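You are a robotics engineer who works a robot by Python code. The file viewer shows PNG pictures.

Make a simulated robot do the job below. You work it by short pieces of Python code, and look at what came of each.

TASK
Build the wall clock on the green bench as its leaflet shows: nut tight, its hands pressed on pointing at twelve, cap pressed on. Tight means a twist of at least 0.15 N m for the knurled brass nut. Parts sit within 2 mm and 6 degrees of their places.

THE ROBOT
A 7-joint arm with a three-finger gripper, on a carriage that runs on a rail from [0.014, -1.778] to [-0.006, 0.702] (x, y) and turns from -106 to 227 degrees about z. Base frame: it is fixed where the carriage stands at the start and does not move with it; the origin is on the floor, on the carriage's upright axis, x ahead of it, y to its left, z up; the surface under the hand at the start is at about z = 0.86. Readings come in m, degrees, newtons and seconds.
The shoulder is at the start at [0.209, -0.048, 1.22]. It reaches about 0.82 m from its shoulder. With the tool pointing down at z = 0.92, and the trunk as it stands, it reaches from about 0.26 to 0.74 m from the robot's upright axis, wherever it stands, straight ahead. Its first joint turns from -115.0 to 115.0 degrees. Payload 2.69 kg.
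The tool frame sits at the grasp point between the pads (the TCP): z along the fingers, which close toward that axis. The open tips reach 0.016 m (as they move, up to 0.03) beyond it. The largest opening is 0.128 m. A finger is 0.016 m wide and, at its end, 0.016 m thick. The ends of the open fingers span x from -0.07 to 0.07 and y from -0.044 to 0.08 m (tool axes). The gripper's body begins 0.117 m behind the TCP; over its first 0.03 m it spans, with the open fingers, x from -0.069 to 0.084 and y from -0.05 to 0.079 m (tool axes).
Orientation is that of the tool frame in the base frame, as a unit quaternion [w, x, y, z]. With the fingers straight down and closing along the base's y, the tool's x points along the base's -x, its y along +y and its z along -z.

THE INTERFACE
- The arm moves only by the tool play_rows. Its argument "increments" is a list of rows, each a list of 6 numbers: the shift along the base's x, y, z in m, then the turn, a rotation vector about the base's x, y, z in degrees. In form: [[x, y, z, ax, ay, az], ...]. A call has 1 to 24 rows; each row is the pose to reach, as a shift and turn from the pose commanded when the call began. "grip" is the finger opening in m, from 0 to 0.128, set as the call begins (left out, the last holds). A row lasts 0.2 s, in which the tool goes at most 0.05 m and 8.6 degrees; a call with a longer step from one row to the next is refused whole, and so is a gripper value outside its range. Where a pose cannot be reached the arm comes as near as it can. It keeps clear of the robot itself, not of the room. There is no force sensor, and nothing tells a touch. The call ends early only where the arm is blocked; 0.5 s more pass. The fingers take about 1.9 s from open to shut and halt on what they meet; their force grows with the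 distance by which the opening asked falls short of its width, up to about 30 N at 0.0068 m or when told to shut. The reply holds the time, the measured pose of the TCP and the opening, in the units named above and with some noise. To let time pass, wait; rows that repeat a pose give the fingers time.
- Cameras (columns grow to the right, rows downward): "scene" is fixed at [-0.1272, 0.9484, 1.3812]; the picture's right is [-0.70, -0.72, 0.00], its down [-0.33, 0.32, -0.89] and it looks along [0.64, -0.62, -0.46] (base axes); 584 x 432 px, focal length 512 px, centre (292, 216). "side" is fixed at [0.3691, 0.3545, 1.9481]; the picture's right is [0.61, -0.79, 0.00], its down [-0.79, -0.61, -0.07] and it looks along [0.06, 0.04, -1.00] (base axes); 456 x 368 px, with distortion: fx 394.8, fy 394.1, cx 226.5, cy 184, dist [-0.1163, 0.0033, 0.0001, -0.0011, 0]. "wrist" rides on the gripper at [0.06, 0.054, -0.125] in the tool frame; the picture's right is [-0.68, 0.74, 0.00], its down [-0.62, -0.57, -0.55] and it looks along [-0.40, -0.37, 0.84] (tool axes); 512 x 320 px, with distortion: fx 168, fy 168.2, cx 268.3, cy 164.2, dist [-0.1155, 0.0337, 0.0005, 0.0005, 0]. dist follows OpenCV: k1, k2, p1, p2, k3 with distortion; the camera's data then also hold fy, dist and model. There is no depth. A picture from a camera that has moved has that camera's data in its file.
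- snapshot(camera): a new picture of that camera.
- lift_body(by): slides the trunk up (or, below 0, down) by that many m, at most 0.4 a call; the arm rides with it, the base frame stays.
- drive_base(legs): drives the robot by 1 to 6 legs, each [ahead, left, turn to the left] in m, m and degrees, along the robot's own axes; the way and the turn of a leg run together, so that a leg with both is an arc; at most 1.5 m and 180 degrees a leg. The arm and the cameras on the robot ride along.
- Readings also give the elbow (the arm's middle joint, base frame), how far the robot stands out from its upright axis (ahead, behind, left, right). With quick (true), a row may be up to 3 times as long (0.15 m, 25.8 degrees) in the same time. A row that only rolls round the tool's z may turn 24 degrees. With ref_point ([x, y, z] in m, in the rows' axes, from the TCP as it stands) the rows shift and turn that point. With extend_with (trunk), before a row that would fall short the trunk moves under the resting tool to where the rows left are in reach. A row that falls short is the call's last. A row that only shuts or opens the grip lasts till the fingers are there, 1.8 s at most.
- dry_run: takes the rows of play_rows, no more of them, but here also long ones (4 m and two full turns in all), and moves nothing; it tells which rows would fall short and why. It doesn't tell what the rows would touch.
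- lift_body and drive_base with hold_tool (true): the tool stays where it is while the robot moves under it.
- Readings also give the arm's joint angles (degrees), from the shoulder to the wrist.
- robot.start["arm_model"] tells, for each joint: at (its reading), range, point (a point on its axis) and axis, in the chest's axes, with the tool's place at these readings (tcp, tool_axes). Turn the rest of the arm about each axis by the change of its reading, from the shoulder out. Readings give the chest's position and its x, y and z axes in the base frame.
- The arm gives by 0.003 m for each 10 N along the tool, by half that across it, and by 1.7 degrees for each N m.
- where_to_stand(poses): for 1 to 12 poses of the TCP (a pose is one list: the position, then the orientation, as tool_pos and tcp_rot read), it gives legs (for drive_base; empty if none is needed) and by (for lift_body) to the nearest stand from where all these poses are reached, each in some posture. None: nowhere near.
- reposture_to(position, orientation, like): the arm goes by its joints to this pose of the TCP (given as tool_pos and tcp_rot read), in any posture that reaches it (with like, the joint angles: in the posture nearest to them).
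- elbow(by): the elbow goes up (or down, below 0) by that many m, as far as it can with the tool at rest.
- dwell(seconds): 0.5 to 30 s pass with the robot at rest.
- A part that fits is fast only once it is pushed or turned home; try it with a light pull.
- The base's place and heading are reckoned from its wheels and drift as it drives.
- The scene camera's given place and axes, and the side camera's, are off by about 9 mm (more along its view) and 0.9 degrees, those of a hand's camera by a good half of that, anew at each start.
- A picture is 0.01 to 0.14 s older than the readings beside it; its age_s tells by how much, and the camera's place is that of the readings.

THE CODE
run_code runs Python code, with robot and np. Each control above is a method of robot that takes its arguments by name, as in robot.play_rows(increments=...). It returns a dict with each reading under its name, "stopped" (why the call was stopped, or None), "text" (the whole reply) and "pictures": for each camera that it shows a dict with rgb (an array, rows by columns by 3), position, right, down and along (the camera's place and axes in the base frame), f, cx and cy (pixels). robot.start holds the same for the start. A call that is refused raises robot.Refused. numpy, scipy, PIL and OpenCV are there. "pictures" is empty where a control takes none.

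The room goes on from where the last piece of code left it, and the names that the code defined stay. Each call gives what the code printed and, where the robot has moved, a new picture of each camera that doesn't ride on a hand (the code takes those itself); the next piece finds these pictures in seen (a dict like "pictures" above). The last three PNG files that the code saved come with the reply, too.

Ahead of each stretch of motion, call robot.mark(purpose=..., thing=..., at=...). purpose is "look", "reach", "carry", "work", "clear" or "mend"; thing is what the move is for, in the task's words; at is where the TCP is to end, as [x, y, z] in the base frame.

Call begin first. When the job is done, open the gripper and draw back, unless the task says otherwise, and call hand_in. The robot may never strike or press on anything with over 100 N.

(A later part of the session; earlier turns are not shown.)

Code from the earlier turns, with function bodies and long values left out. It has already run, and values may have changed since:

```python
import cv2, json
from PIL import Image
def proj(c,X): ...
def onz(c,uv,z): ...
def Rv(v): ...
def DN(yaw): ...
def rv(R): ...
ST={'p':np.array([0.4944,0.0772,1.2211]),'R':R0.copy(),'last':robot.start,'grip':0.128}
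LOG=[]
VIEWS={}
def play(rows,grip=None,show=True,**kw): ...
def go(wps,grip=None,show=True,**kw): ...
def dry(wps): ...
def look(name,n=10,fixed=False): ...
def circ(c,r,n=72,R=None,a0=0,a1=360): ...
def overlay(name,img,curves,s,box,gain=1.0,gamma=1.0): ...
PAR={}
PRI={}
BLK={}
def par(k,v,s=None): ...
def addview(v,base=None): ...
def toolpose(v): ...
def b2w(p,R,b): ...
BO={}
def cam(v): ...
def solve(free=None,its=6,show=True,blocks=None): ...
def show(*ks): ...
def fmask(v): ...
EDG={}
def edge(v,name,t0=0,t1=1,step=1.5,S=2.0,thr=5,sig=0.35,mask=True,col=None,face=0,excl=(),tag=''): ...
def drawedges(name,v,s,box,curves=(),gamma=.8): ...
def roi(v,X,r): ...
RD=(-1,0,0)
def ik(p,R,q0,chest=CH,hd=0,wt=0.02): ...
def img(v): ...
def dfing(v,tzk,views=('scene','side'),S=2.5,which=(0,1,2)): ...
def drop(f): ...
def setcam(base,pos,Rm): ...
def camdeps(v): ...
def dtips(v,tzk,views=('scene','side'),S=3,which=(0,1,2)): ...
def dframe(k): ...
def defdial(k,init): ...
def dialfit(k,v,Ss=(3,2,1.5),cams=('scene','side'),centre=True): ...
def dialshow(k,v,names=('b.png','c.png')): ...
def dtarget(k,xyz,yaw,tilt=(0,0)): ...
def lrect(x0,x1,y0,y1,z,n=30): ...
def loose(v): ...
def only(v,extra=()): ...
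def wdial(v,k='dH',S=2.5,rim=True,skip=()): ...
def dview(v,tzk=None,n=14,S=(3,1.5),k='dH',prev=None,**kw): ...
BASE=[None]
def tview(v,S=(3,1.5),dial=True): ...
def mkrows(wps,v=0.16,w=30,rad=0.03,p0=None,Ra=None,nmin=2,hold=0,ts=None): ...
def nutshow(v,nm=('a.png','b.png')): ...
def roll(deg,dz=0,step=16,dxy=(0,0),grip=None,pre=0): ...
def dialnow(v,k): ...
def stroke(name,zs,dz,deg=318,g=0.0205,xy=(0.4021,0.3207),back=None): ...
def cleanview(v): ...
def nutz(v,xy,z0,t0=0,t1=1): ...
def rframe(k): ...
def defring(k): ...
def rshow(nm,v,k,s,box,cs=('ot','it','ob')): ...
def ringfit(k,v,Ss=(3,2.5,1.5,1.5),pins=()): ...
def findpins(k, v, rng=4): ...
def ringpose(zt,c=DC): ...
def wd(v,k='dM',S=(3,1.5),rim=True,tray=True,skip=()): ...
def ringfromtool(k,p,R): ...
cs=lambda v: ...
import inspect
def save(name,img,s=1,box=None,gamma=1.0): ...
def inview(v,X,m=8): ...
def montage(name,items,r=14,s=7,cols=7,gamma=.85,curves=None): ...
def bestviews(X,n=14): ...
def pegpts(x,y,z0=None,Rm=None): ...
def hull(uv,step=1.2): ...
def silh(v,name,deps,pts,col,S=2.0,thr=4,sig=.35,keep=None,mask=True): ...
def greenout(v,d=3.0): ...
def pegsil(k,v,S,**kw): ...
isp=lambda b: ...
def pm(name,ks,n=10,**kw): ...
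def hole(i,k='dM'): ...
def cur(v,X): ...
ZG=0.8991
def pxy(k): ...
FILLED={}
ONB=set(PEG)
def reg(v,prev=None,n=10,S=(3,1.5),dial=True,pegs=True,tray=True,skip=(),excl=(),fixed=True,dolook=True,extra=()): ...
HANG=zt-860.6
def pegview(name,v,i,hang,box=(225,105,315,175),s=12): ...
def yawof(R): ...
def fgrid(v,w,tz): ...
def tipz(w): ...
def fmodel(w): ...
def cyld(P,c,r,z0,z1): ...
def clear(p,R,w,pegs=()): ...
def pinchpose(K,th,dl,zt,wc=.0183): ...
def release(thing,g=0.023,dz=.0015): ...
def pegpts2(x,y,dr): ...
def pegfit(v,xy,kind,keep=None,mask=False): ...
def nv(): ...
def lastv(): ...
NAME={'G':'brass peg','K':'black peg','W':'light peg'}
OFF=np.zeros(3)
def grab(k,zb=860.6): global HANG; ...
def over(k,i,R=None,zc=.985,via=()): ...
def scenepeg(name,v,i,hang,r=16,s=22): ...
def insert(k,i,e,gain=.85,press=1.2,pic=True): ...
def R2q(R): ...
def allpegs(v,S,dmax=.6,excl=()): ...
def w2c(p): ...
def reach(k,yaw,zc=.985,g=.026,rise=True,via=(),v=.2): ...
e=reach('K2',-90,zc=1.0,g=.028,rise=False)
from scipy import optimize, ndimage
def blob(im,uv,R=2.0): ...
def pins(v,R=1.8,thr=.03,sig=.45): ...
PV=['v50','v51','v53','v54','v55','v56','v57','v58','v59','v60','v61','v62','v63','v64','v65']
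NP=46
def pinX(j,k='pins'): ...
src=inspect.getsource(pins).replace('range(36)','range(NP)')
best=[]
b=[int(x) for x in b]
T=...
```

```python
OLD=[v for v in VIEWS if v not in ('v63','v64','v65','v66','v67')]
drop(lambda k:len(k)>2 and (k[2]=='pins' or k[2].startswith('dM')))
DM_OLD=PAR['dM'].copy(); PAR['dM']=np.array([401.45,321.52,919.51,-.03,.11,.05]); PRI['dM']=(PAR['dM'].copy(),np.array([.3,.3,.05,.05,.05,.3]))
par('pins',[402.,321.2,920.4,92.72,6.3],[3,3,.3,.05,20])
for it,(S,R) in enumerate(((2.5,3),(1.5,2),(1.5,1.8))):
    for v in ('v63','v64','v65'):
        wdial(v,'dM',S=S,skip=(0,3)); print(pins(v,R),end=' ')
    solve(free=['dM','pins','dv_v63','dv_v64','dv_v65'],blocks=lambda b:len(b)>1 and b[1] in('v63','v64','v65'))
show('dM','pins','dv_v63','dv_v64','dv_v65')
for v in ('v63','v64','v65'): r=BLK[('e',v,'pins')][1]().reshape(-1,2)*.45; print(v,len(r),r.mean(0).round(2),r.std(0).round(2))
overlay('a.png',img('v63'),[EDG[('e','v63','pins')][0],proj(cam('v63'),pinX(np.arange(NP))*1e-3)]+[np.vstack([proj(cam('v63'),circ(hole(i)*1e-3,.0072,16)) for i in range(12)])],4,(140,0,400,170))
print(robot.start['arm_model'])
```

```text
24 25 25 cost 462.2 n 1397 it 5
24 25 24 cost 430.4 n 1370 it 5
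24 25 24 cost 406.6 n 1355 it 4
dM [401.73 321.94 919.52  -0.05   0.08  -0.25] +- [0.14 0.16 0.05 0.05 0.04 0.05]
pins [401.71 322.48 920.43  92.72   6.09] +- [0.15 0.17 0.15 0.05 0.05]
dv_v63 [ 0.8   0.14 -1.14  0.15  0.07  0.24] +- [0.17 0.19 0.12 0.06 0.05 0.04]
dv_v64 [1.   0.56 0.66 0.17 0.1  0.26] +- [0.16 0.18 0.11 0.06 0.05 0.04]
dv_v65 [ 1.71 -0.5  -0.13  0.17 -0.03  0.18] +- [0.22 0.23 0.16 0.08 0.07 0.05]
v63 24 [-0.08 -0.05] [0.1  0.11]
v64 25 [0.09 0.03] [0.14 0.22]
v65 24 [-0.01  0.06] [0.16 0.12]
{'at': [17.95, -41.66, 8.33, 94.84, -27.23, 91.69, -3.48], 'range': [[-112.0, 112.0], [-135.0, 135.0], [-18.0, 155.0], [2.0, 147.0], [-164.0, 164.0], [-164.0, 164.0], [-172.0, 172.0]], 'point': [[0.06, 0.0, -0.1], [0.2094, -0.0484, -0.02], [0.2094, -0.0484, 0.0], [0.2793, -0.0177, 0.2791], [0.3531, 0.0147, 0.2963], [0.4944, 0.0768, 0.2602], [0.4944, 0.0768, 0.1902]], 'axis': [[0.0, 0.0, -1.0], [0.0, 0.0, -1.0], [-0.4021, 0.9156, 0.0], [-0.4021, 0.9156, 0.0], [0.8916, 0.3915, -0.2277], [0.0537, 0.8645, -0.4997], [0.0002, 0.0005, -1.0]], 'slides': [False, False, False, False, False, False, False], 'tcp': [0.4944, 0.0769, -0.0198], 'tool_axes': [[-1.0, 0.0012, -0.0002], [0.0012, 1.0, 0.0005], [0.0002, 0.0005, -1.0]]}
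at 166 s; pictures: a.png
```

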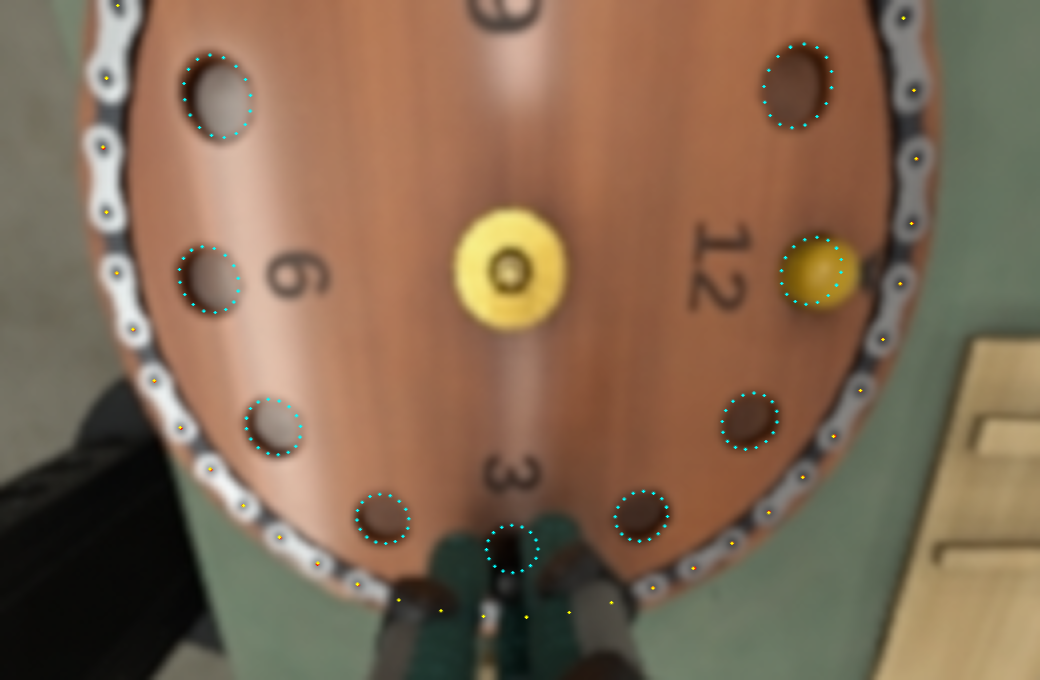

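```python
q0=np.array(ST['last']['joint angles'])
for cz in (1.24,1.16,1.12):
    ch=np.array([-.003,.533,cz]); print('chest',cz)
    for nm,P in [('h6',[*hole(6)[:2]*1e-3,.95]),('h9',[*hole(9)[:2]*1e-3,.95]),('h11',[*hole(11)[:2]*1e-3,.95]),('W6',[*pxy('W6'),.899]),('W7',[*pxy('W7'),.899]),('W8',[*pxy('W8'),.899]),('K1',[*pxy('K1'),.899]),('K1hi',[*pxy('K1'),.965]),('W1hi',[*pxy('W1'),.965])]:
        q,res=ik(np.array(P),DN(-110),q0,ch); print(' ',nm,q.round(0),round(res,1))
for t,pc,Rc,pm_,Rm_,w in LOG[-3:]: pass
```

```text
chest 1.24
  h6 [  9.  49.  33. 147. -21.   0.  74.] 0.4
  h9 [ 10.  20.  33. 147. -11.   0.  90.] 0.2
  h11 [ 21.   4.  37. 130.  -4.  15.  81.] 0.0
  W6 [ 30. -81.  47. 133.  26.  -0. 135.] 0.1
  W7 [ 13.   3.  46. 140.   2.  -7.  96.] 0.0
  W8 [ -2.  -3.  47. 130.  -1.   4. 114.] 0.0
  K1 [ -8.  -3.  74.  50. -18.  65. 104.] 0.0
  K1hi [ -8.  -4.  66.  53. -20.  72. 102.] 0.0
  W1hi [ -1.  -3.  61.  64. -17.  64.  97.] 0.0
chest 1.16
  h6 [ 15.  40.  12. 147.  -6.  25.  49.] 0.1
  h9 [ 22.  -1.  12. 146.  -6.  25.  82.] 0.0
  h11 [ 22.   2.  22. 128.  -9.  35.  77.] 0.0
  W6 [ 11. -58.  25. 147.  -2.   9. 155.] 0.1
  W7 [ 15.   0.  27. 142.  -3.  13.  92.] 0.0
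  W8 [ -1.  -5.  31. 131.  -5.  21. 110.] 0.0
  K1 [ -8.  -4.  64.  53. -21.  74. 101.] 0.0
  K1hi [ -8.  -3.  59.  48. -25.  87.  96.] 0.1
  W1hi [ -1.  -3.  53.  60. -22.  79.  92.] 0.0
chest 1.12
  h6 [ 29.  16.   0. 147. -10.  38.  55.] 0.1
  h9 [ 23.  -2.   4. 142. -10.  39.  79.] 0.0
  h11 [ 23.   1.  15. 125. -12.  46.  74.] 0.0
  W6 [  8. -54.  15. 147.  -5.  21. 151.] 0.1
  W7 [ 15.  -1.  18. 140.  -6.  25.  89.] 0.0
  W8 [ -1.  -5.  23. 130.  -8.  31. 108.] 0.0
  K1 [ -8.  -4.  61.  51. -23.  81.  98.] 0.0
  K1hi [ -9.  -3.  58.  41. -30.  98.  91.] 0.1
  W1hi [ -2.  -3.  51.  55. -26.  88.  89.] 0.0
at 166 s; pictures: none, as the robot has not moved
```

```python
for uv in ((116,262),(126,290),(108,225),(100,243)): print(uv,[onz(cam('side'),uv,z).round(3) for z in (1.0,1.14)])
def reg(v,prev=None,n=10,S=(3,1.5),dial=True,pegs=True,tray=True,skip=(),excl=(),fixed=True,dolook=True,extra=()):
    if dolook: look(v,n,fixed=fixed); addview(v,BASE[0]); loose(v)
    if prev: PAR['dv_'+v]=PAR['dv_'+prev].copy()
    near=np.linalg.norm(toolpose(v)[0][:2]-PAR['dM'][:2]*1e-3)<.2
    for s in S:
        if dial: wdial(v,'dM',S=s,skip=tuple(skip)+tuple(FILLED))
        if dial and near and s<2.6: pins(v,2.2 if s>1.6 else 1.8)
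        if tray:
            for i in range(4): edge(v,'tray%d'%i,.03,.97,col=RD,S=s,step=3)
        if pegs:
            for k in ONB:
                a=inview(v,[*pxy(k),.871])
                if k not in excl and a is not None and a[1]<.36: pegsil(k,v,s,sig=.5)
        only(v,extra)
    show('dv_'+v)
    if ('e',v,'pins') in BLK: r=BLK[('e',v,'pins')][1]().reshape(-1,2)*.45; print('  pins',len(r),r.mean(0).round(2),r.std(0).round(2))
    return toolpose(v)
def grab(k,e=None,zb=860.6):
    global HANG
    v0=lastv(); d=np.zeros(3)
    if e is not None and np.linalg.norm(e[:2])>1.0: d[:2]=.65*e[:2]*1e-3
    play([(ST['p']+d,ST['R'])],grip=0.007); v=nv(); reg(v,prev=v0,excl=(k,),fixed=False); ONB.discard(k)
    HANG=(toolpose(v)[0][2]+toolpose(v0)[0][2])/2*1e3-zb; print('hang',round(HANG,2),'w',ST['last']['width'])
    assert .0125<ST['last']['width']<.015
grab('K2',e)
h=w2c(hole(6)*1e-3+[0,0,.031]); robot.mark(purpose='carry',thing='black peg',at=[float(x) for x in h])
p0=ST['p'].copy()
go([(p0+[0,0,.02],None,.08),(p0+[-.01,-.015,.086],None)])
pegview('a.png',lastv(),6,HANG)
```

```text
(116, 262) [array([0.121, 0.488, 1.   ]), array([0.157, 0.469, 1.14 ])]
(126, 290) [array([0.083, 0.428, 1.   ]), array([0.125, 0.417, 1.14 ])]
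(108, 225) [array([0.178, 0.558, 1.   ]), array([0.207, 0.528, 1.14 ])]
(100, 243) [array([0.132, 0.547, 1.   ]), array([0.167, 0.519, 1.14 ])]
t 167.1 cmd [0.6054 0.7008 0.899 ] meas-cmd mm [ 1.3 -3.4  1. ] deg [ 0.16 -0.32  0.16] w 0.0138 q [-8.9, -10.8, 59.1, 88.5, -9.5, 37.2, 99.9] chest 1.24  
dv_v68 [-0.88 -2.37  0.   -0.09  0.05  0.27] +- [0.25 0.3  0.47 0.08 0.16 0.05]
hang 38.52 w 0.0138
t 168.7 cmd [0.5954 0.6858 0.985 ] meas-cmd mm [ 0.  -4.1 -0.2] deg [ 0.16 -0.16  0.16] w 0.0138 q [-7.7, -10.9, 44.7, 94.8, -12.2, 46.8, 96.1] chest 1.24
at 169 s; pictures: scene, side, a.png
```

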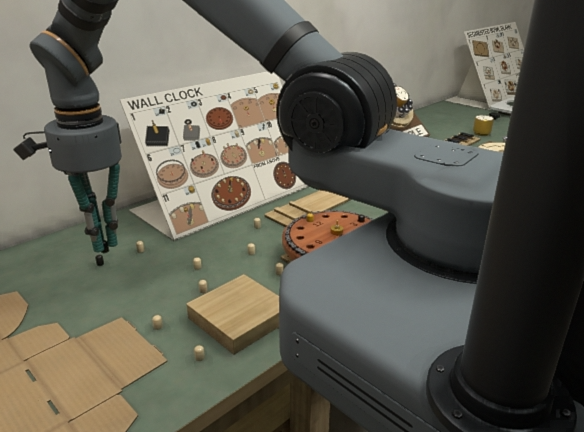

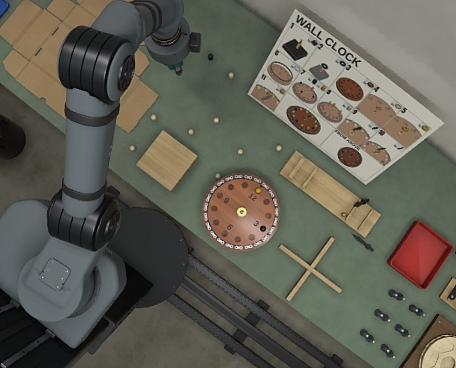

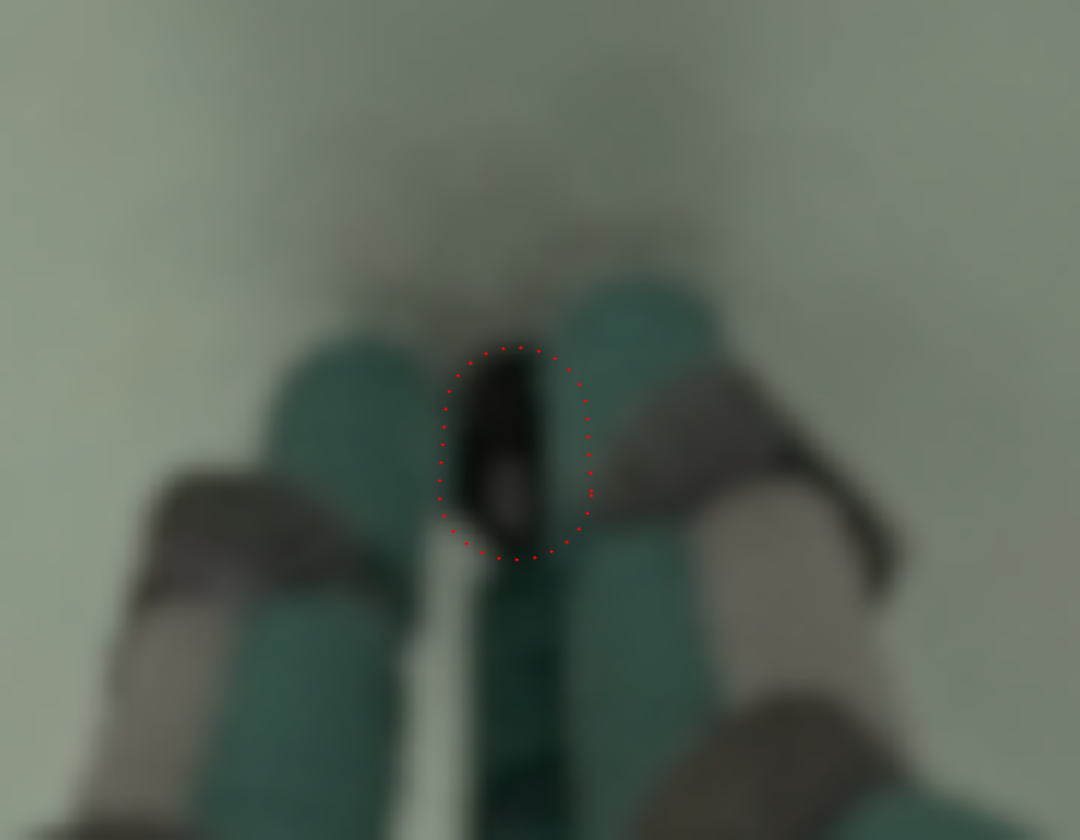

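```python
before=np.array(ST['last']['tool_pos'])
r=robot.lift_body(by=-0.12,hold_tool=True); print(r['text']); ST['last']=r
print(np.array(r['tool_pos'])-before)
t=w2c(hole(6)*1e-3+[0,0,HANG*1e-3+.004])
print(dry([([t[0],t[1],.99],DN(-138)),(t,None),(t-[0,0,.012],None)]))
```

```text
time_s: 171.0
tool_pos: [0.5961, 0.6825, 0.9866]
tcp_rot: [0.0, 0.706, 0.708, 0.002]
width: 0.0138
joint angles: [-6.9, -12.0, 32.3, 85.9, -20.1, 72.4, 88.6]
elbow: [0.3869, 0.6092, 1.3428]
trunk travel left (down, up): [-0.737, 0.253]
robot x, y, heading: [-0.0037, 0.5302, 0.1]
stands out: [0.678, 0.218, 0.381, 2.521]
chest position: [-0.0048, 0.5327, 1.1218]
chest axes: [[1.0, -0.0015, 0.0], [0.0015, 1.0, -0.0001], [0.0, 0.0001, 1.0]]
[0.0007 0.0008 0.0018]
every row is in reach
at 171 s; pictures: scene, side
```

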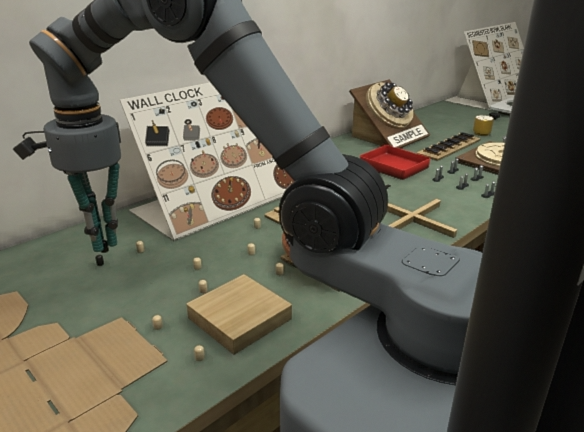

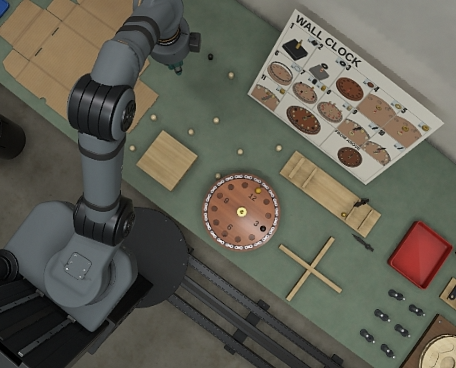

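```python
def over(k,i,R=None,zc=.985,via=(),gap=.004,lift=True,extra=(),S=(3,2,1.5)):
    h=hole(i)*1e-3; t=w2c([h[0],h[1],h[2]+HANG*1e-3+gap]); p0=ST['p']
    robot.mark(purpose='carry',thing=NAME[k[0]],at=[float(t[0]),float(t[1]),float(t[2]-gap-.007)])
    wps=([(p0+[0,0,.02],None,.08),([p0[0],p0[1],zc-.005],None)] if lift else [])+[*via,([t[0],t[1],zc+.005],R,.2),(t,None,.05)]
    play(mkrows(wps,w=38)); v=nv(); p,Rr=reg(v,extra=extra,S=S); b=p*1e3+Rr[:,2]*HANG
    print('peg bottom',b.round(2),'hole',hole(i).round(2),'err',(b-hole(i)).round(2))
    A=pegview(None,v,i,HANG,s=9); B=drawedges(None,v,2,(0,0,512,320))[:A.shape[0]]
    Image.fromarray(np.hstack([A,B])).save('a.png'); return b-hole(i)
par('B2',PAR['B1']+[-.5,-1.2,0,0,0,0],[2,2,2,.15,.15,.25]); BO['B2']=BO['B1'].copy(); BASE[0]='B2'
e=over('K2',6,DN(-138),gap=.007,lift=False,extra=('B2',),S=(5,3,2,1.5)); show('B2')
```

```text
t 174.5 cmd [0.3289 0.3262 0.9661] meas-cmd mm [-0.7 -3.5 -1. ] deg [-0.32 -0.12  0.09] w 0.0138 q [35.1, 4.3, -3.5, 146.2, -11.1, 42.9, 87.3] chest 1.1194  
dv_v69 [-0.17  0.09 -0.03 -0.09  0.    0.09] +- [0.75 0.74 0.58 0.13 0.13 0.15]
  pins 25 [0.02 0.01] [0.12 0.19]
peg bottom [329.59 322.71 926.69] hole [330.82 322.25 919.52] err [-1.24  0.46  7.18]
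B2 [ 0.48 -3.26 -0.68  0.02 -0.05  0.14] +- [0.85 0.8  0.7  0.12 0.12 0.15]
at 175 s; pictures: scene, side, a.png
```

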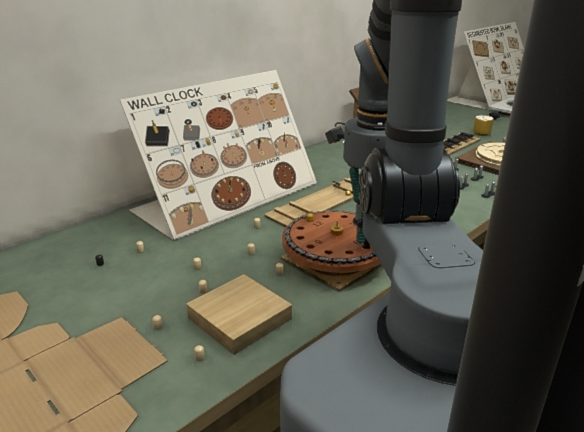

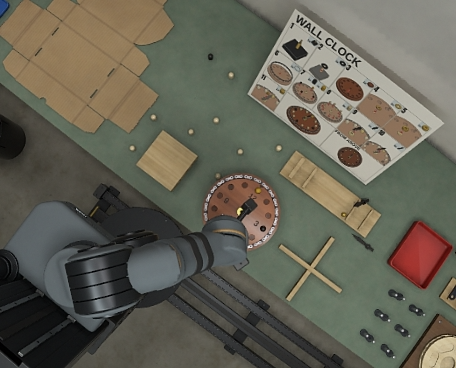

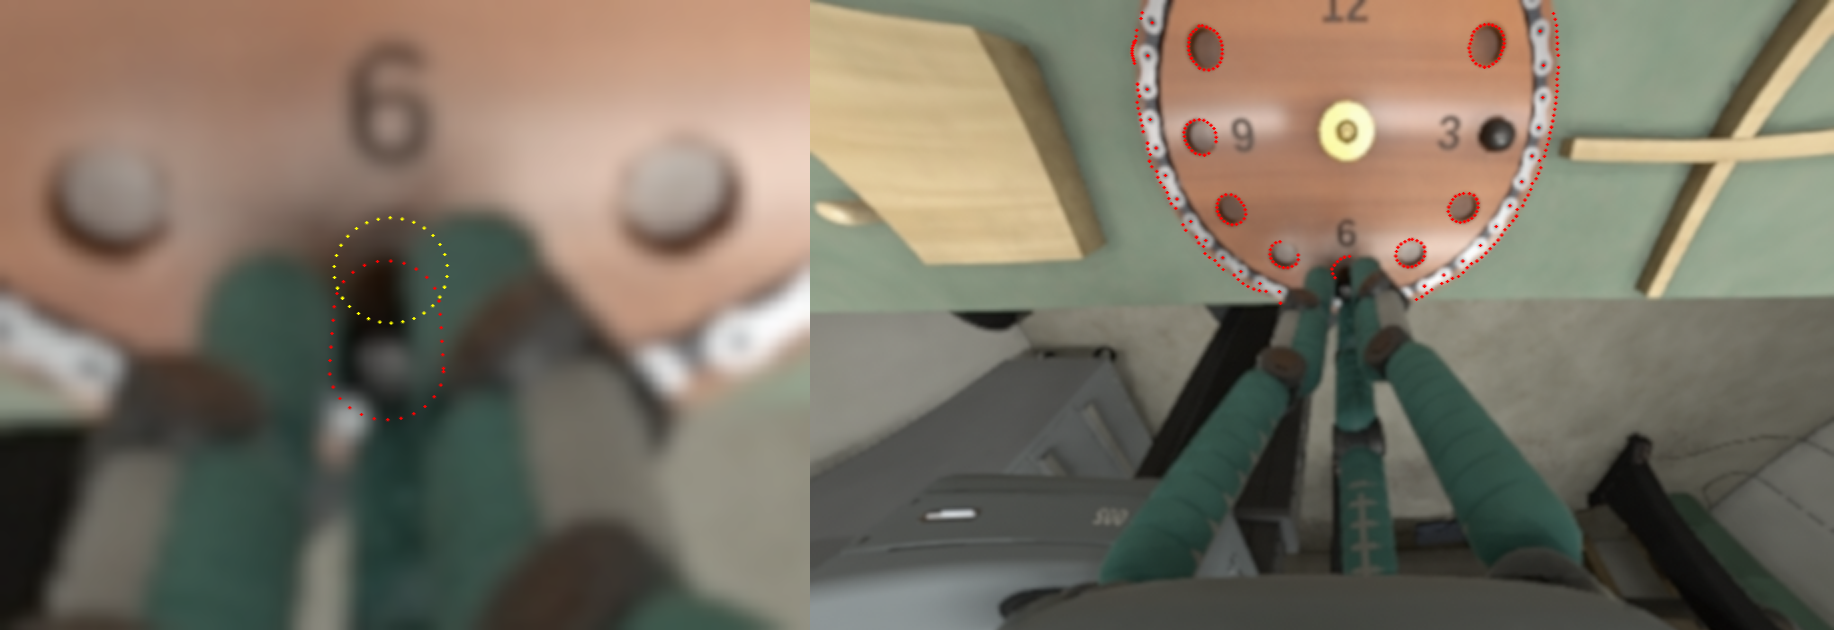

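```python
DV=['v63','v64','v65','v69']
def refine(show_=True):
    solve(free=['dM','pins']+['dv_'+v for v in DV]+[b for b in {VIEWS[v].get('bs') for v in DV} if b],blocks=lambda b:len(b)>1 and b[1] in DV,show=False)
    if show_: show('dM','pins',*([BASE[0]] if BASE[0] else []))
def err(i,v=None):
    p,R=toolpose(v or lastv()); return p*1e3+R[:,2]*HANG-hole(i)
refine(); e=err(6); print(e.round(2))
def nudge(i,e,gap=2.2,gain=1.0):
    v0=lastv(); p0=ST['p'].copy(); d=-gain*np.r_[e[:2],0]*1e-3; dz=-(e[2]-gap)*1e-3
    go([(p0+d+[0,0,dz*.4],None),(p0+d+[0,0,dz],None)],v=.02); v=nv(); reg(v,prev=v0,S=(2,1.5)); e=err(i); print('err',e.round(2)); return e
e=nudge(6,e)
pegview('a.png',lastv(),6,HANG)
```

```text
dM [401.64 321.77 919.51  -0.07   0.09  -0.24] +- [0.13 0.14 0.05 0.04 0.04 0.05]
pins [401.63 322.31 920.49  92.72   6.13] +- [0.14 0.15 0.14 0.05 0.05]
B2 [ 0.36 -3.43 -0.63  0.03 -0.05  0.15] +- [0.86 0.82 0.71 0.12 0.12 0.15]
[-1.23  0.42  7.22]
t 175.3 cmd [0.3301 0.3258 0.9611] meas-cmd mm [ 1.6 -3.3 -0.3] deg [-0.32 -0.12 -0.06] w 0.0138 q [34.8, 4.4, -2.5, 146.4, -10.8, 41.6, 88.0] chest 1.1193  
dv_v70 [ 0.64  1.17  1.09 -0.1   0.06 -0.02] +- [0.11 0.13 0.15 0.09 0.1  0.04]
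  pins 24 [0.04 0.  ] [0.11 0.13]
err [0.8  1.1  3.31]
at 175 s; pictures: scene, side, a.png
```

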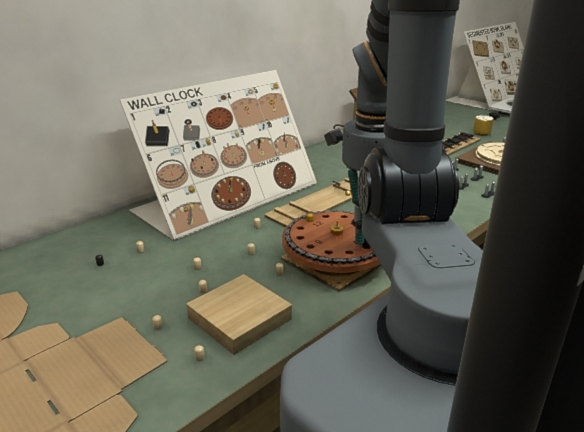

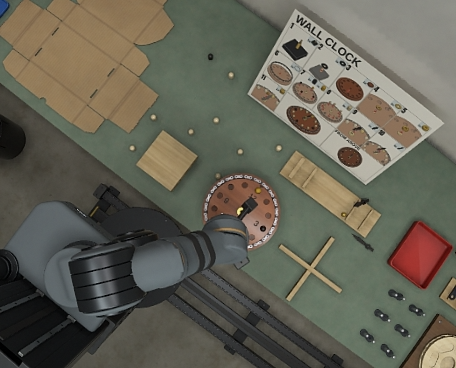

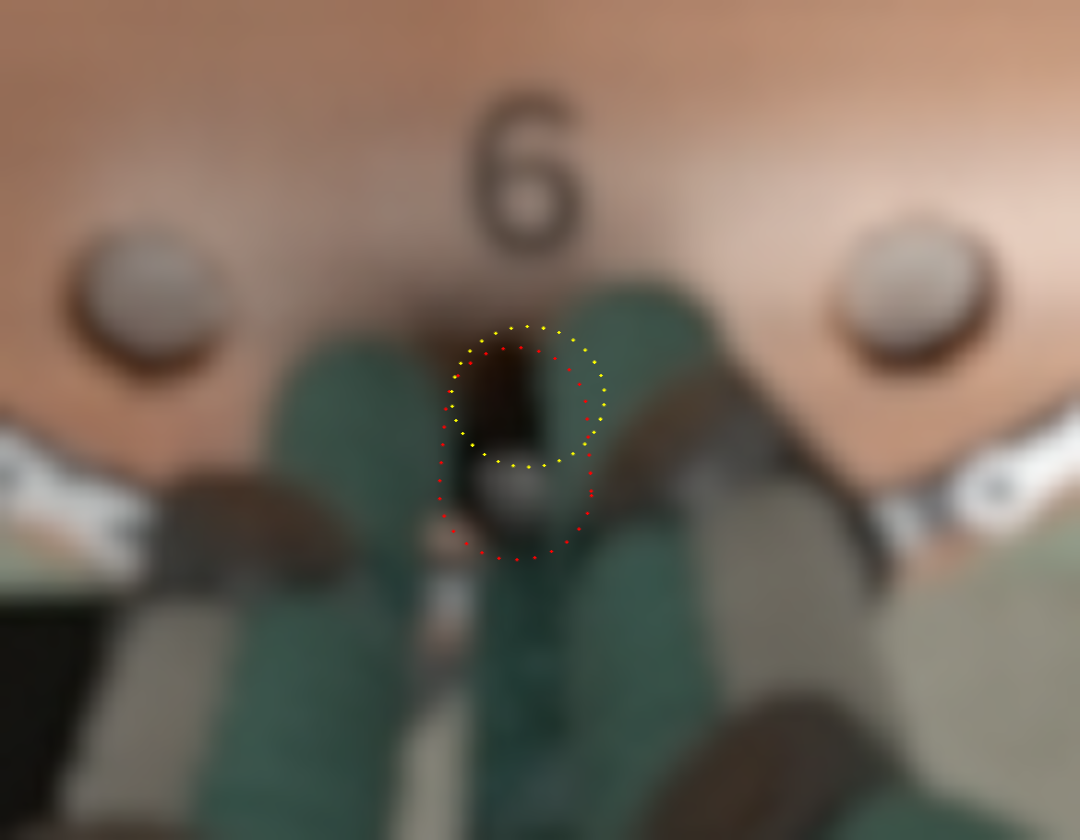

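```python
DV.append(lastv())
e2=insert('K2',6,e,gain=.85,press=.8)
```

```text
t 176.5 cmd [0.3294 0.3249 0.95  ] meas-cmd mm [ 1.9 -3.7  0.7] deg [-0.39 -0.27 -0.06] w 0.0132 q [26.3, 20.2, 0.2, 146.9, -9.6, 37.7, 81.7] chest 1.1197  
dv_v71 [-0.05  1.26  2.32 -0.07 -0.13  0.01] +- [0.09 0.12 0.14 0.09 0.1  0.04]
  pins 24 [ 0.03 -0.03] [0.15 0.24]
peg bottom [330.3  322.34 912.94] err [-0.43  0.28 -6.57]
at 177 s; pictures: scene, side, b.png
```

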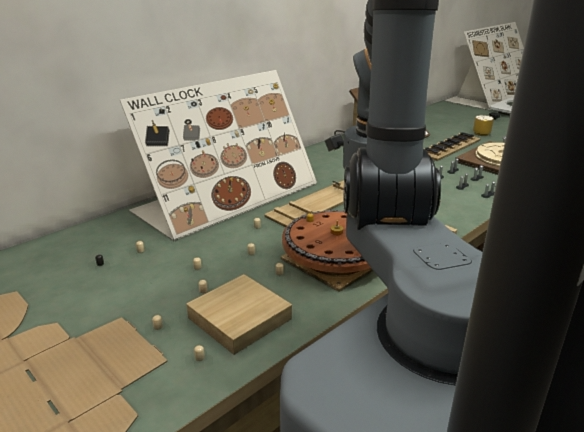

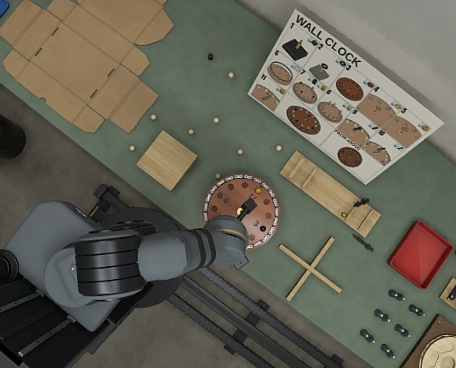

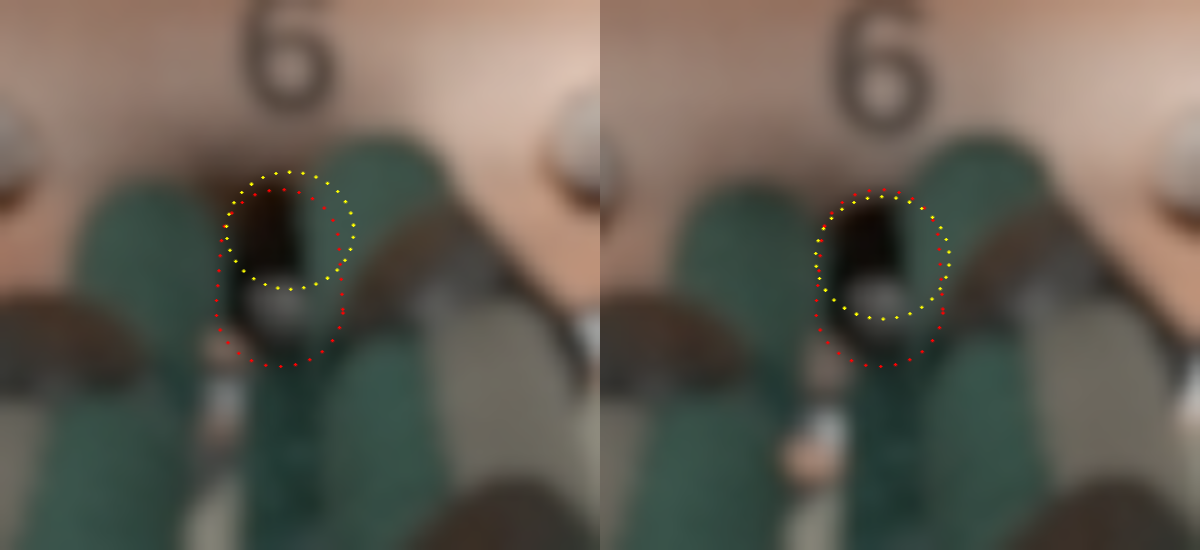

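```python
release('black peg',.025)
PAR['B2'][:3]+=np.array([.2,.6,.4]); PRI['B2']=(PAR['B2'].copy(),np.array([2,2,2,.15,.15,.25]))
for v in ('v69','v70','v71'): PAR['dv_'+v][:3]-=np.array([.2,.6,.4])
t=w2c([*pxy('K1'),ZG]); print(dry([([ST['p'][0],ST['p'][1],.985],None),([t[0],t[1],.965],DN(-125)),(t,None)]))
e=reach('K1',-125,g=.025)
```

```text
t 177.3 cmd [0.3294 0.3249 0.9515] meas-cmd mm [ 0.1 -4.   0.2] deg [-0.24 -0.34 -0.06] w 0.0244 q [26.5, 20.1, 0.2, 146.8, -9.6, 37.8, 81.5] chest 1.1196  
every row is in reach
t 181.9 cmd [0.6995 0.6572 0.899 ] meas-cmd mm [-0.9 -3.6 -0.2] deg [ 0.16 -0.3   0.03] w 0.0244 q [-11.7, 1.1, 60.5, 51.2, -22.9, 80.4, 112.5] chest 1.1196  
dv_v72 [ 0.01 -0.03  0.05  0.05 -0.3  -0.01] +- [0.32 0.3  0.4  0.06 0.11 0.06]
peg 41 [700.73 656.17  -0.05] [0.22 0.16 0.1 ]
peg minus tool axis [0.87 1.07 0.05] map [699.85 655.18]
at 182 s; pictures: scene, side, a.png
```

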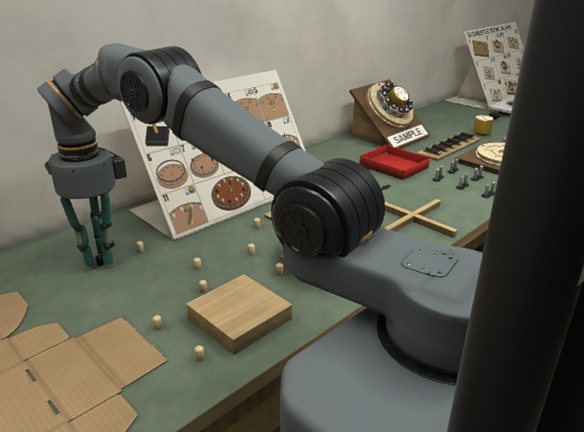

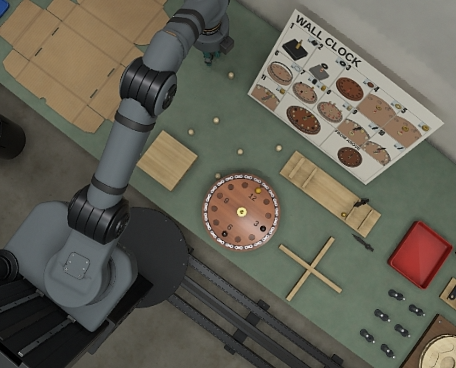

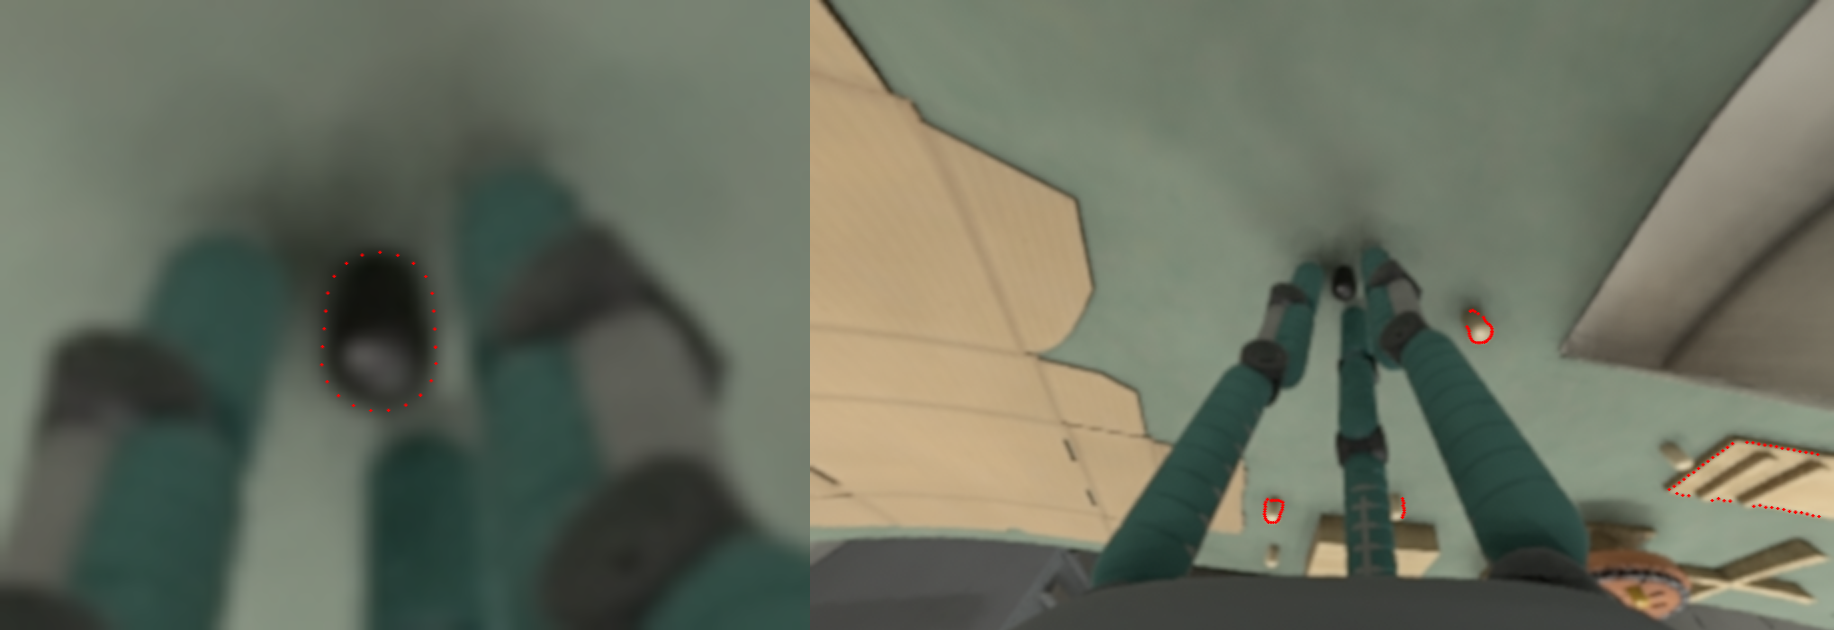

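```python
def c2w(p):
    p=np.array(p,float)+OFF; b=BASE[0]
    return b2w(p,np.eye(3),b)[0] if b else p
BLOCK=(390,565,60,890)
def margin(rows,w,hang=None,skip=()):
    out=[]; d=PAR['dM']; prev=(ST['p'],ST['R'])
    for p,R in rows:
        for a in (.5,1):
            pp=c2w(prev[0]+a*(p-prev[0])); P=(np.vstack(fmodel(w))@R.T+pp)*1e3
            if hang: P=np.vstack([P,circ(pp+R[:,2]*hang*1e-3,.007,12)*1e3])
            o={'dial':min(cyld(P,d,102.9,900.3,912.4).min(),cyld(P,d,97.6,912,920.5).min()),'nut':cyld(P,d,12.6,912,931.5).min(),'shaft':cyld(P,d,3,912,946.5).min()}
            for i in FILLED:
                if i not in skip: o['h%d'%i]=cyld(P,hole(i),7.2,912,933).min()
            for k in ONB:
                if k not in skip: o[k]=cyld(P,PAR['p'+k],7.2,860,880.5).min()
            q=np.c_[np.abs(P[:,:2]-BLOCK[:2])-BLOCK[2],P[:,2]-BLOCK[3]]; o['block']=(np.linalg.norm(np.maximum(q,0),axis=1)+np.minimum(q.max(1),0)).min()
            q=np.c_[np.abs(P[:,:2]-[593.6,152.3])-[40,150],P[:,2]-875]; o['tray']=(np.linalg.norm(np.maximum(q,0),axis=1)+np.minimum(q.max(1),0)).min()
            k=min(o,key=o.get); out.append((round(float(o[k]),1),k))
        prev=(p,R)
    return out
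def over(k,i,R=None,zc=.982,gap=.003,extra=(),S=(3,2,1.5),up=.052):
    h=hole(i)*1e-3; t=w2c([h[0],h[1],h[2]+HANG*1e-3+gap]); p0=ST['p']
    robot.mark(purpose='carry',thing=NAME[k[0]],at=[float(t[0]),float(t[1]),float(t[2]-gap-.007)])
    L=np.linalg.norm((t-p0)[:2]); f=np.clip(1-.15/L,0.02,1); mid=p0+(t-p0)*f; mid[2]=zc+.006
    wps=[(p0+[0,0,.018],None,.08),(p0+[0,0,up if f>.3 else zc-p0[2]],None,.16)]
    Rm=None if R is None else Rv(f*rv(R@ST['R'].T))@ST['R']
    wps+=[(mid,Rm,.2),([t[0],t[1],zc+.006],R,.2),(t,None,.05)]
    rows=mkrows(wps,w=38); m=margin(rows,.014,HANG); print('margins',m[1::2]); assert min(x for x,_ in m[6:-7])>7, m
    play(rows); v=nv(); p,Rr=reg(v,extra=extra,S=S); DV.append(v); e=err(i)
    print('err',e.round(2))
    A=pegview(None,v,i,HANG,s=9); B=drawedges(None,v,2,(0,0,512,320))[:A.shape[0]]
    Image.fromarray(np.hstack([A,B])).save('a.png'); return e
grab('K1',e*[.6,.8,1])
e=over('K1',9,DN(-160))
```

```text
t 183.0 cmd [0.6998 0.6578 0.899 ] meas-cmd mm [ 0.4 -2.4 -1. ] deg [ 0.21 -0.41  0.03] w 0.0137 q [-11.7, 1.1, 60.8, 50.6, -23.1, 80.8, 112.5] chest 1.1196  
dv_v73 [ 0.01  0.15  0.04  0.07 -0.34  0.01] +- [0.32 0.3  0.4  0.06 0.11 0.05]
hang 38.55 w 0.0137
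margins [(58.9, 'W1'), (59.6, 'W1'), (61.9, 'W1'), (57.9, 'W1'), (58.0, 'W1'), (74.6, 'W1'), (59.2, 'W2'), (59.5, 'W2'), (69.9, 'W2'), (76.7, 'block'), (52.7, 'dial'), (29.6, 'dial'), (27.0, 'dial'), (21.3, 'dial'), (11.8, 'dial'), (4.7, 'dial'), (2.0, 'dial')]
t 186.7 cmd [0.401  0.3956 0.9617] meas-cmd mm [-0.6 -2.  -0.1] deg [-0.17 -0.38  0.15] w 0.0137 q [7.7, 24.4, 3.4, 138.9, -11.2, 43.3, 116.5] chest 1.1192  
dv_v74 [-0.56 -0.45  0.65 -0.06 -0.07 -0.02] +- [0.11 0.1  0.13 0.06 0.08 0.03]
  pins 23 [0.06 0.08] [0.14 0.22]
err [-0.68 -0.57  3.95]
at 187 s; pictures: scene, side, a.png
```

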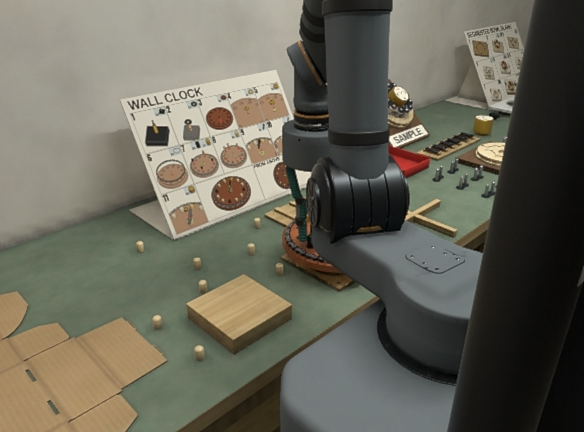

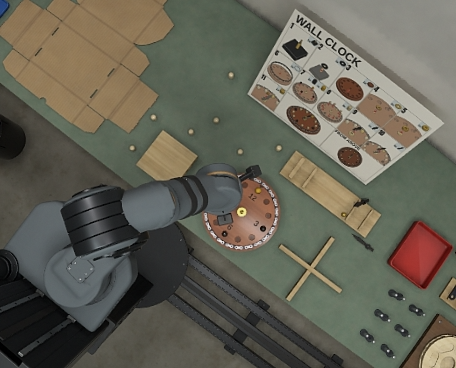

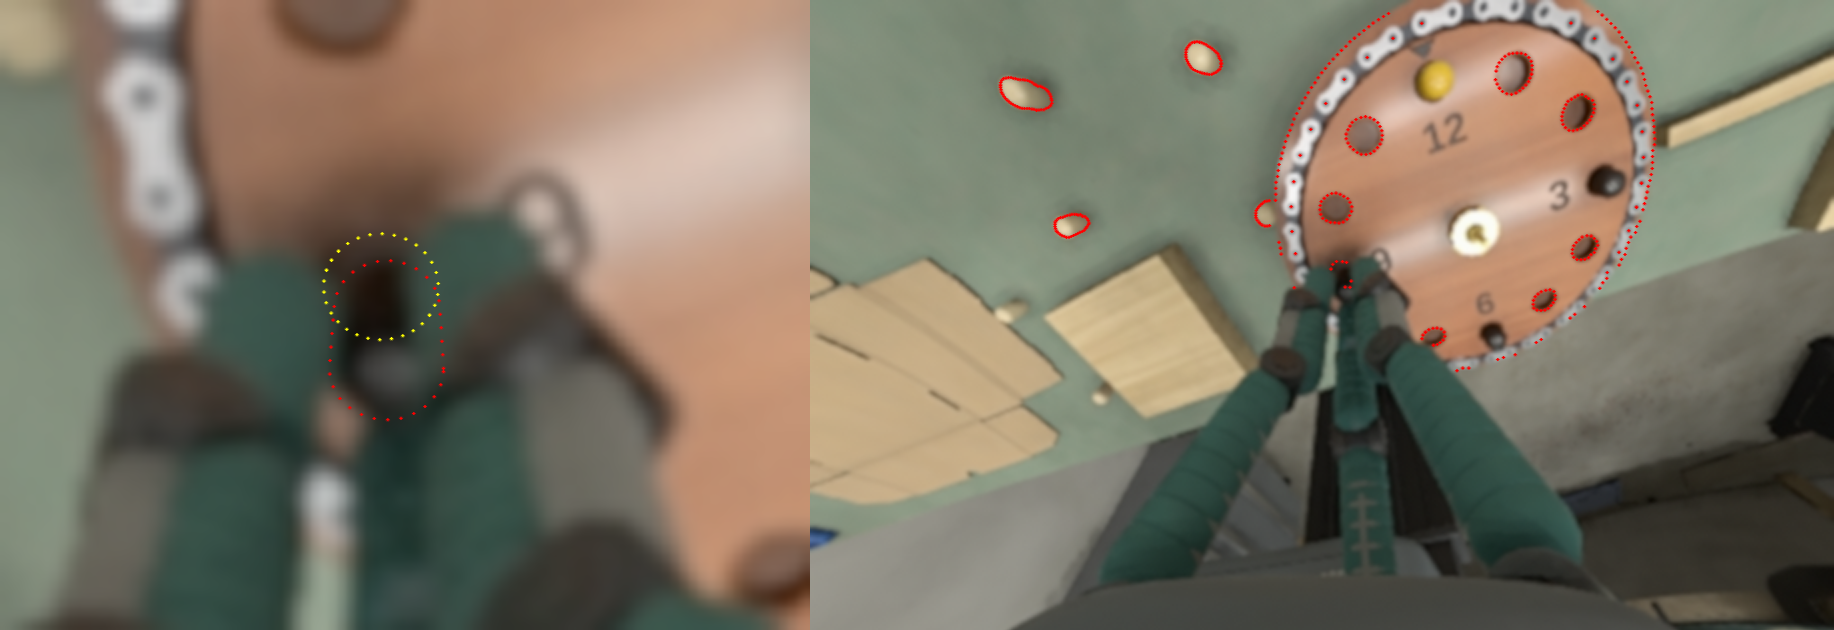

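```python
refine(); e=err(9); print(e.round(2))
e2=insert('K1',9,e,gain=.85,press=.8)
```

```text
dM [401.67 321.74 919.5   -0.09   0.07  -0.22] +- [0.11 0.12 0.05 0.04 0.04 0.04]
pins [401.71 322.31 920.47  92.73   6.1 ] +- [0.11 0.12 0.12 0.05 0.04]
B2 [ 0.45 -2.97 -0.08 -0.04 -0.04  0.16] +- [0.54 0.5  0.44 0.09 0.1  0.11]
[-0.65 -0.57  3.98]
t 188.0 cmd [0.4015 0.3961 0.9499] meas-cmd mm [-0.1 -3.7  0.1] deg [-0.19 -0.27  0.15] w 0.0137 q [7.1, 24.9, 5.7, 139.8, -10.5, 39.7, 117.8] chest 1.1198  
dv_v75 [-0.11 -0.03  0.84 -0.04  0.01 -0.08] +- [0.09 0.08 0.12 0.06 0.07 0.03]
  pins 23 [0.01 0.01] [0.22 0.31]
peg bottom [402.12 392.9  912.16] err [ 0.17  0.24 -7.34]
at 188 s; pictures: scene, side, b.png
```

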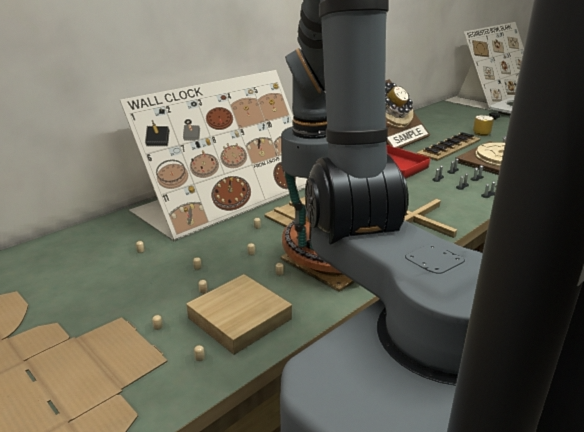

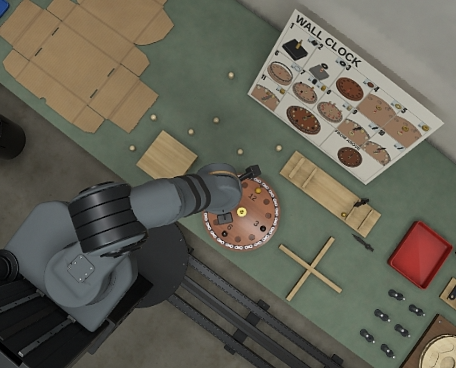

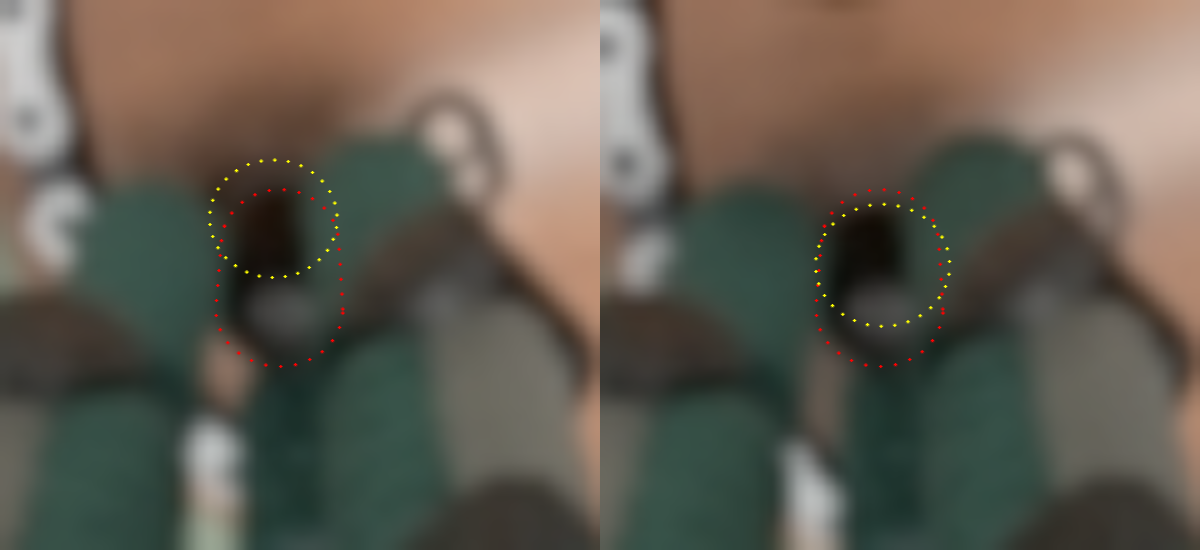

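```python
def reach(k,yaw,zc=.985,g=None,v=.2,slope=True):
    t=w2c([*pxy(k),ZG-.0003]); p0=ST['p']; Rn=DN(yaw)
    robot.mark(purpose='reach',thing=NAME[k[0]],at=[float(x) for x in t])
    L=np.linalg.norm((t-p0)[:2]); wps=[(p0+[0,0,.018],None,.08),([p0[0],p0[1],zc],None,.16)]
    f=min(.17/L,1)
    if f<.8: mid=p0+(t-p0)*f; mid[2]=zc; wps+=[(mid,Rv(f*rv(Rn@ST['R'].T))@ST['R'],v),([t[0],t[1],.955],Rn,v)]
    else: wps+=[([t[0],t[1],zc-.008],Rn,v)]
    wps+=[([t[0],t[1],.932],None,.12),(t,None,.055)]
    rows=mkrows(wps,w=38); own=[i for i in FILLED if np.linalg.norm(hole(i)[:2]*1e-3-c2w(p0)[:2])<.005]
    m=margin(rows,ST['grip'],skip=(k,*own)); print('margins',m[1::2]); assert min(x for x,_ in m[6:])>5, m
    play(rows,grip=g)
    vv=nv(); p,R=reg(vv,excl=(k,))
    q=pegfit(vv,PAR['p'+k],k[0],mask=True); e=np.r_[q-(p*1e3+R[:,2]*34)[:2],p[2]*1e3-ZG*1e3]; print('peg minus tool axis',e.round(2),'map',PAR['p'+k].round(2))
    c=cam(vv); A=overlay(None,img(vv),[hull(proj(c,pegpts(*q)),2)[0]],9,(225,105,315,175),gamma=.75); B=drawedges(None,vv,2,(0,0,512,320))[:A.shape[0]]
    Image.fromarray(np.hstack([A,B])).save('c.png'); return e
release('black peg',.024)
e=reach('W2',-155)
```

```text
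t 188.6 cmd [0.4015 0.3961 0.9514] meas-cmd mm [ 2.6 -3.4  0.6] deg [-0.19 -0.27  0.15] w 0.0237 q [7.0, 24.8, 5.5, 139.7, -10.5, 40.1, 117.9] chest 1.1198  
margins [(5.7, 'dial'), (18.6, 'dial'), (30.3, 'dial'), (33.0, 'dial'), (44.4, 'dial'), (68.9, 'block'), (80.3, 'block'), (74.2, 'W8'), (62.2, 'W8'), (50.3, 'W8'), (45.1, 'W8'), (43.9, 'W8'), (41.0, 'W8'), (40.3, 'W8')]
t 191.9 cmd [0.5624 0.5317 0.8991] meas-cmd mm [ 0.3 -3.1  0.7] deg [-0.06 -0.25  0.18] w 0.0237 q [-11.2, 16.5, 32.6, 110.1, -11.3, 43.1, 138.4] chest 1.1198  
dv_v76 [ 0.4   0.54  0.13 -0.11 -0.06  0.12] +- [0.1  0.11 0.14 0.05 0.04 0.03]
peg 24 [563.27 528.36   0.53] [0.3  0.18 0.13]
peg minus tool axis [ 0.08 -1.13  0.13] map [562.93 529.14]
at 192 s; pictures: scene, side, c.png
```

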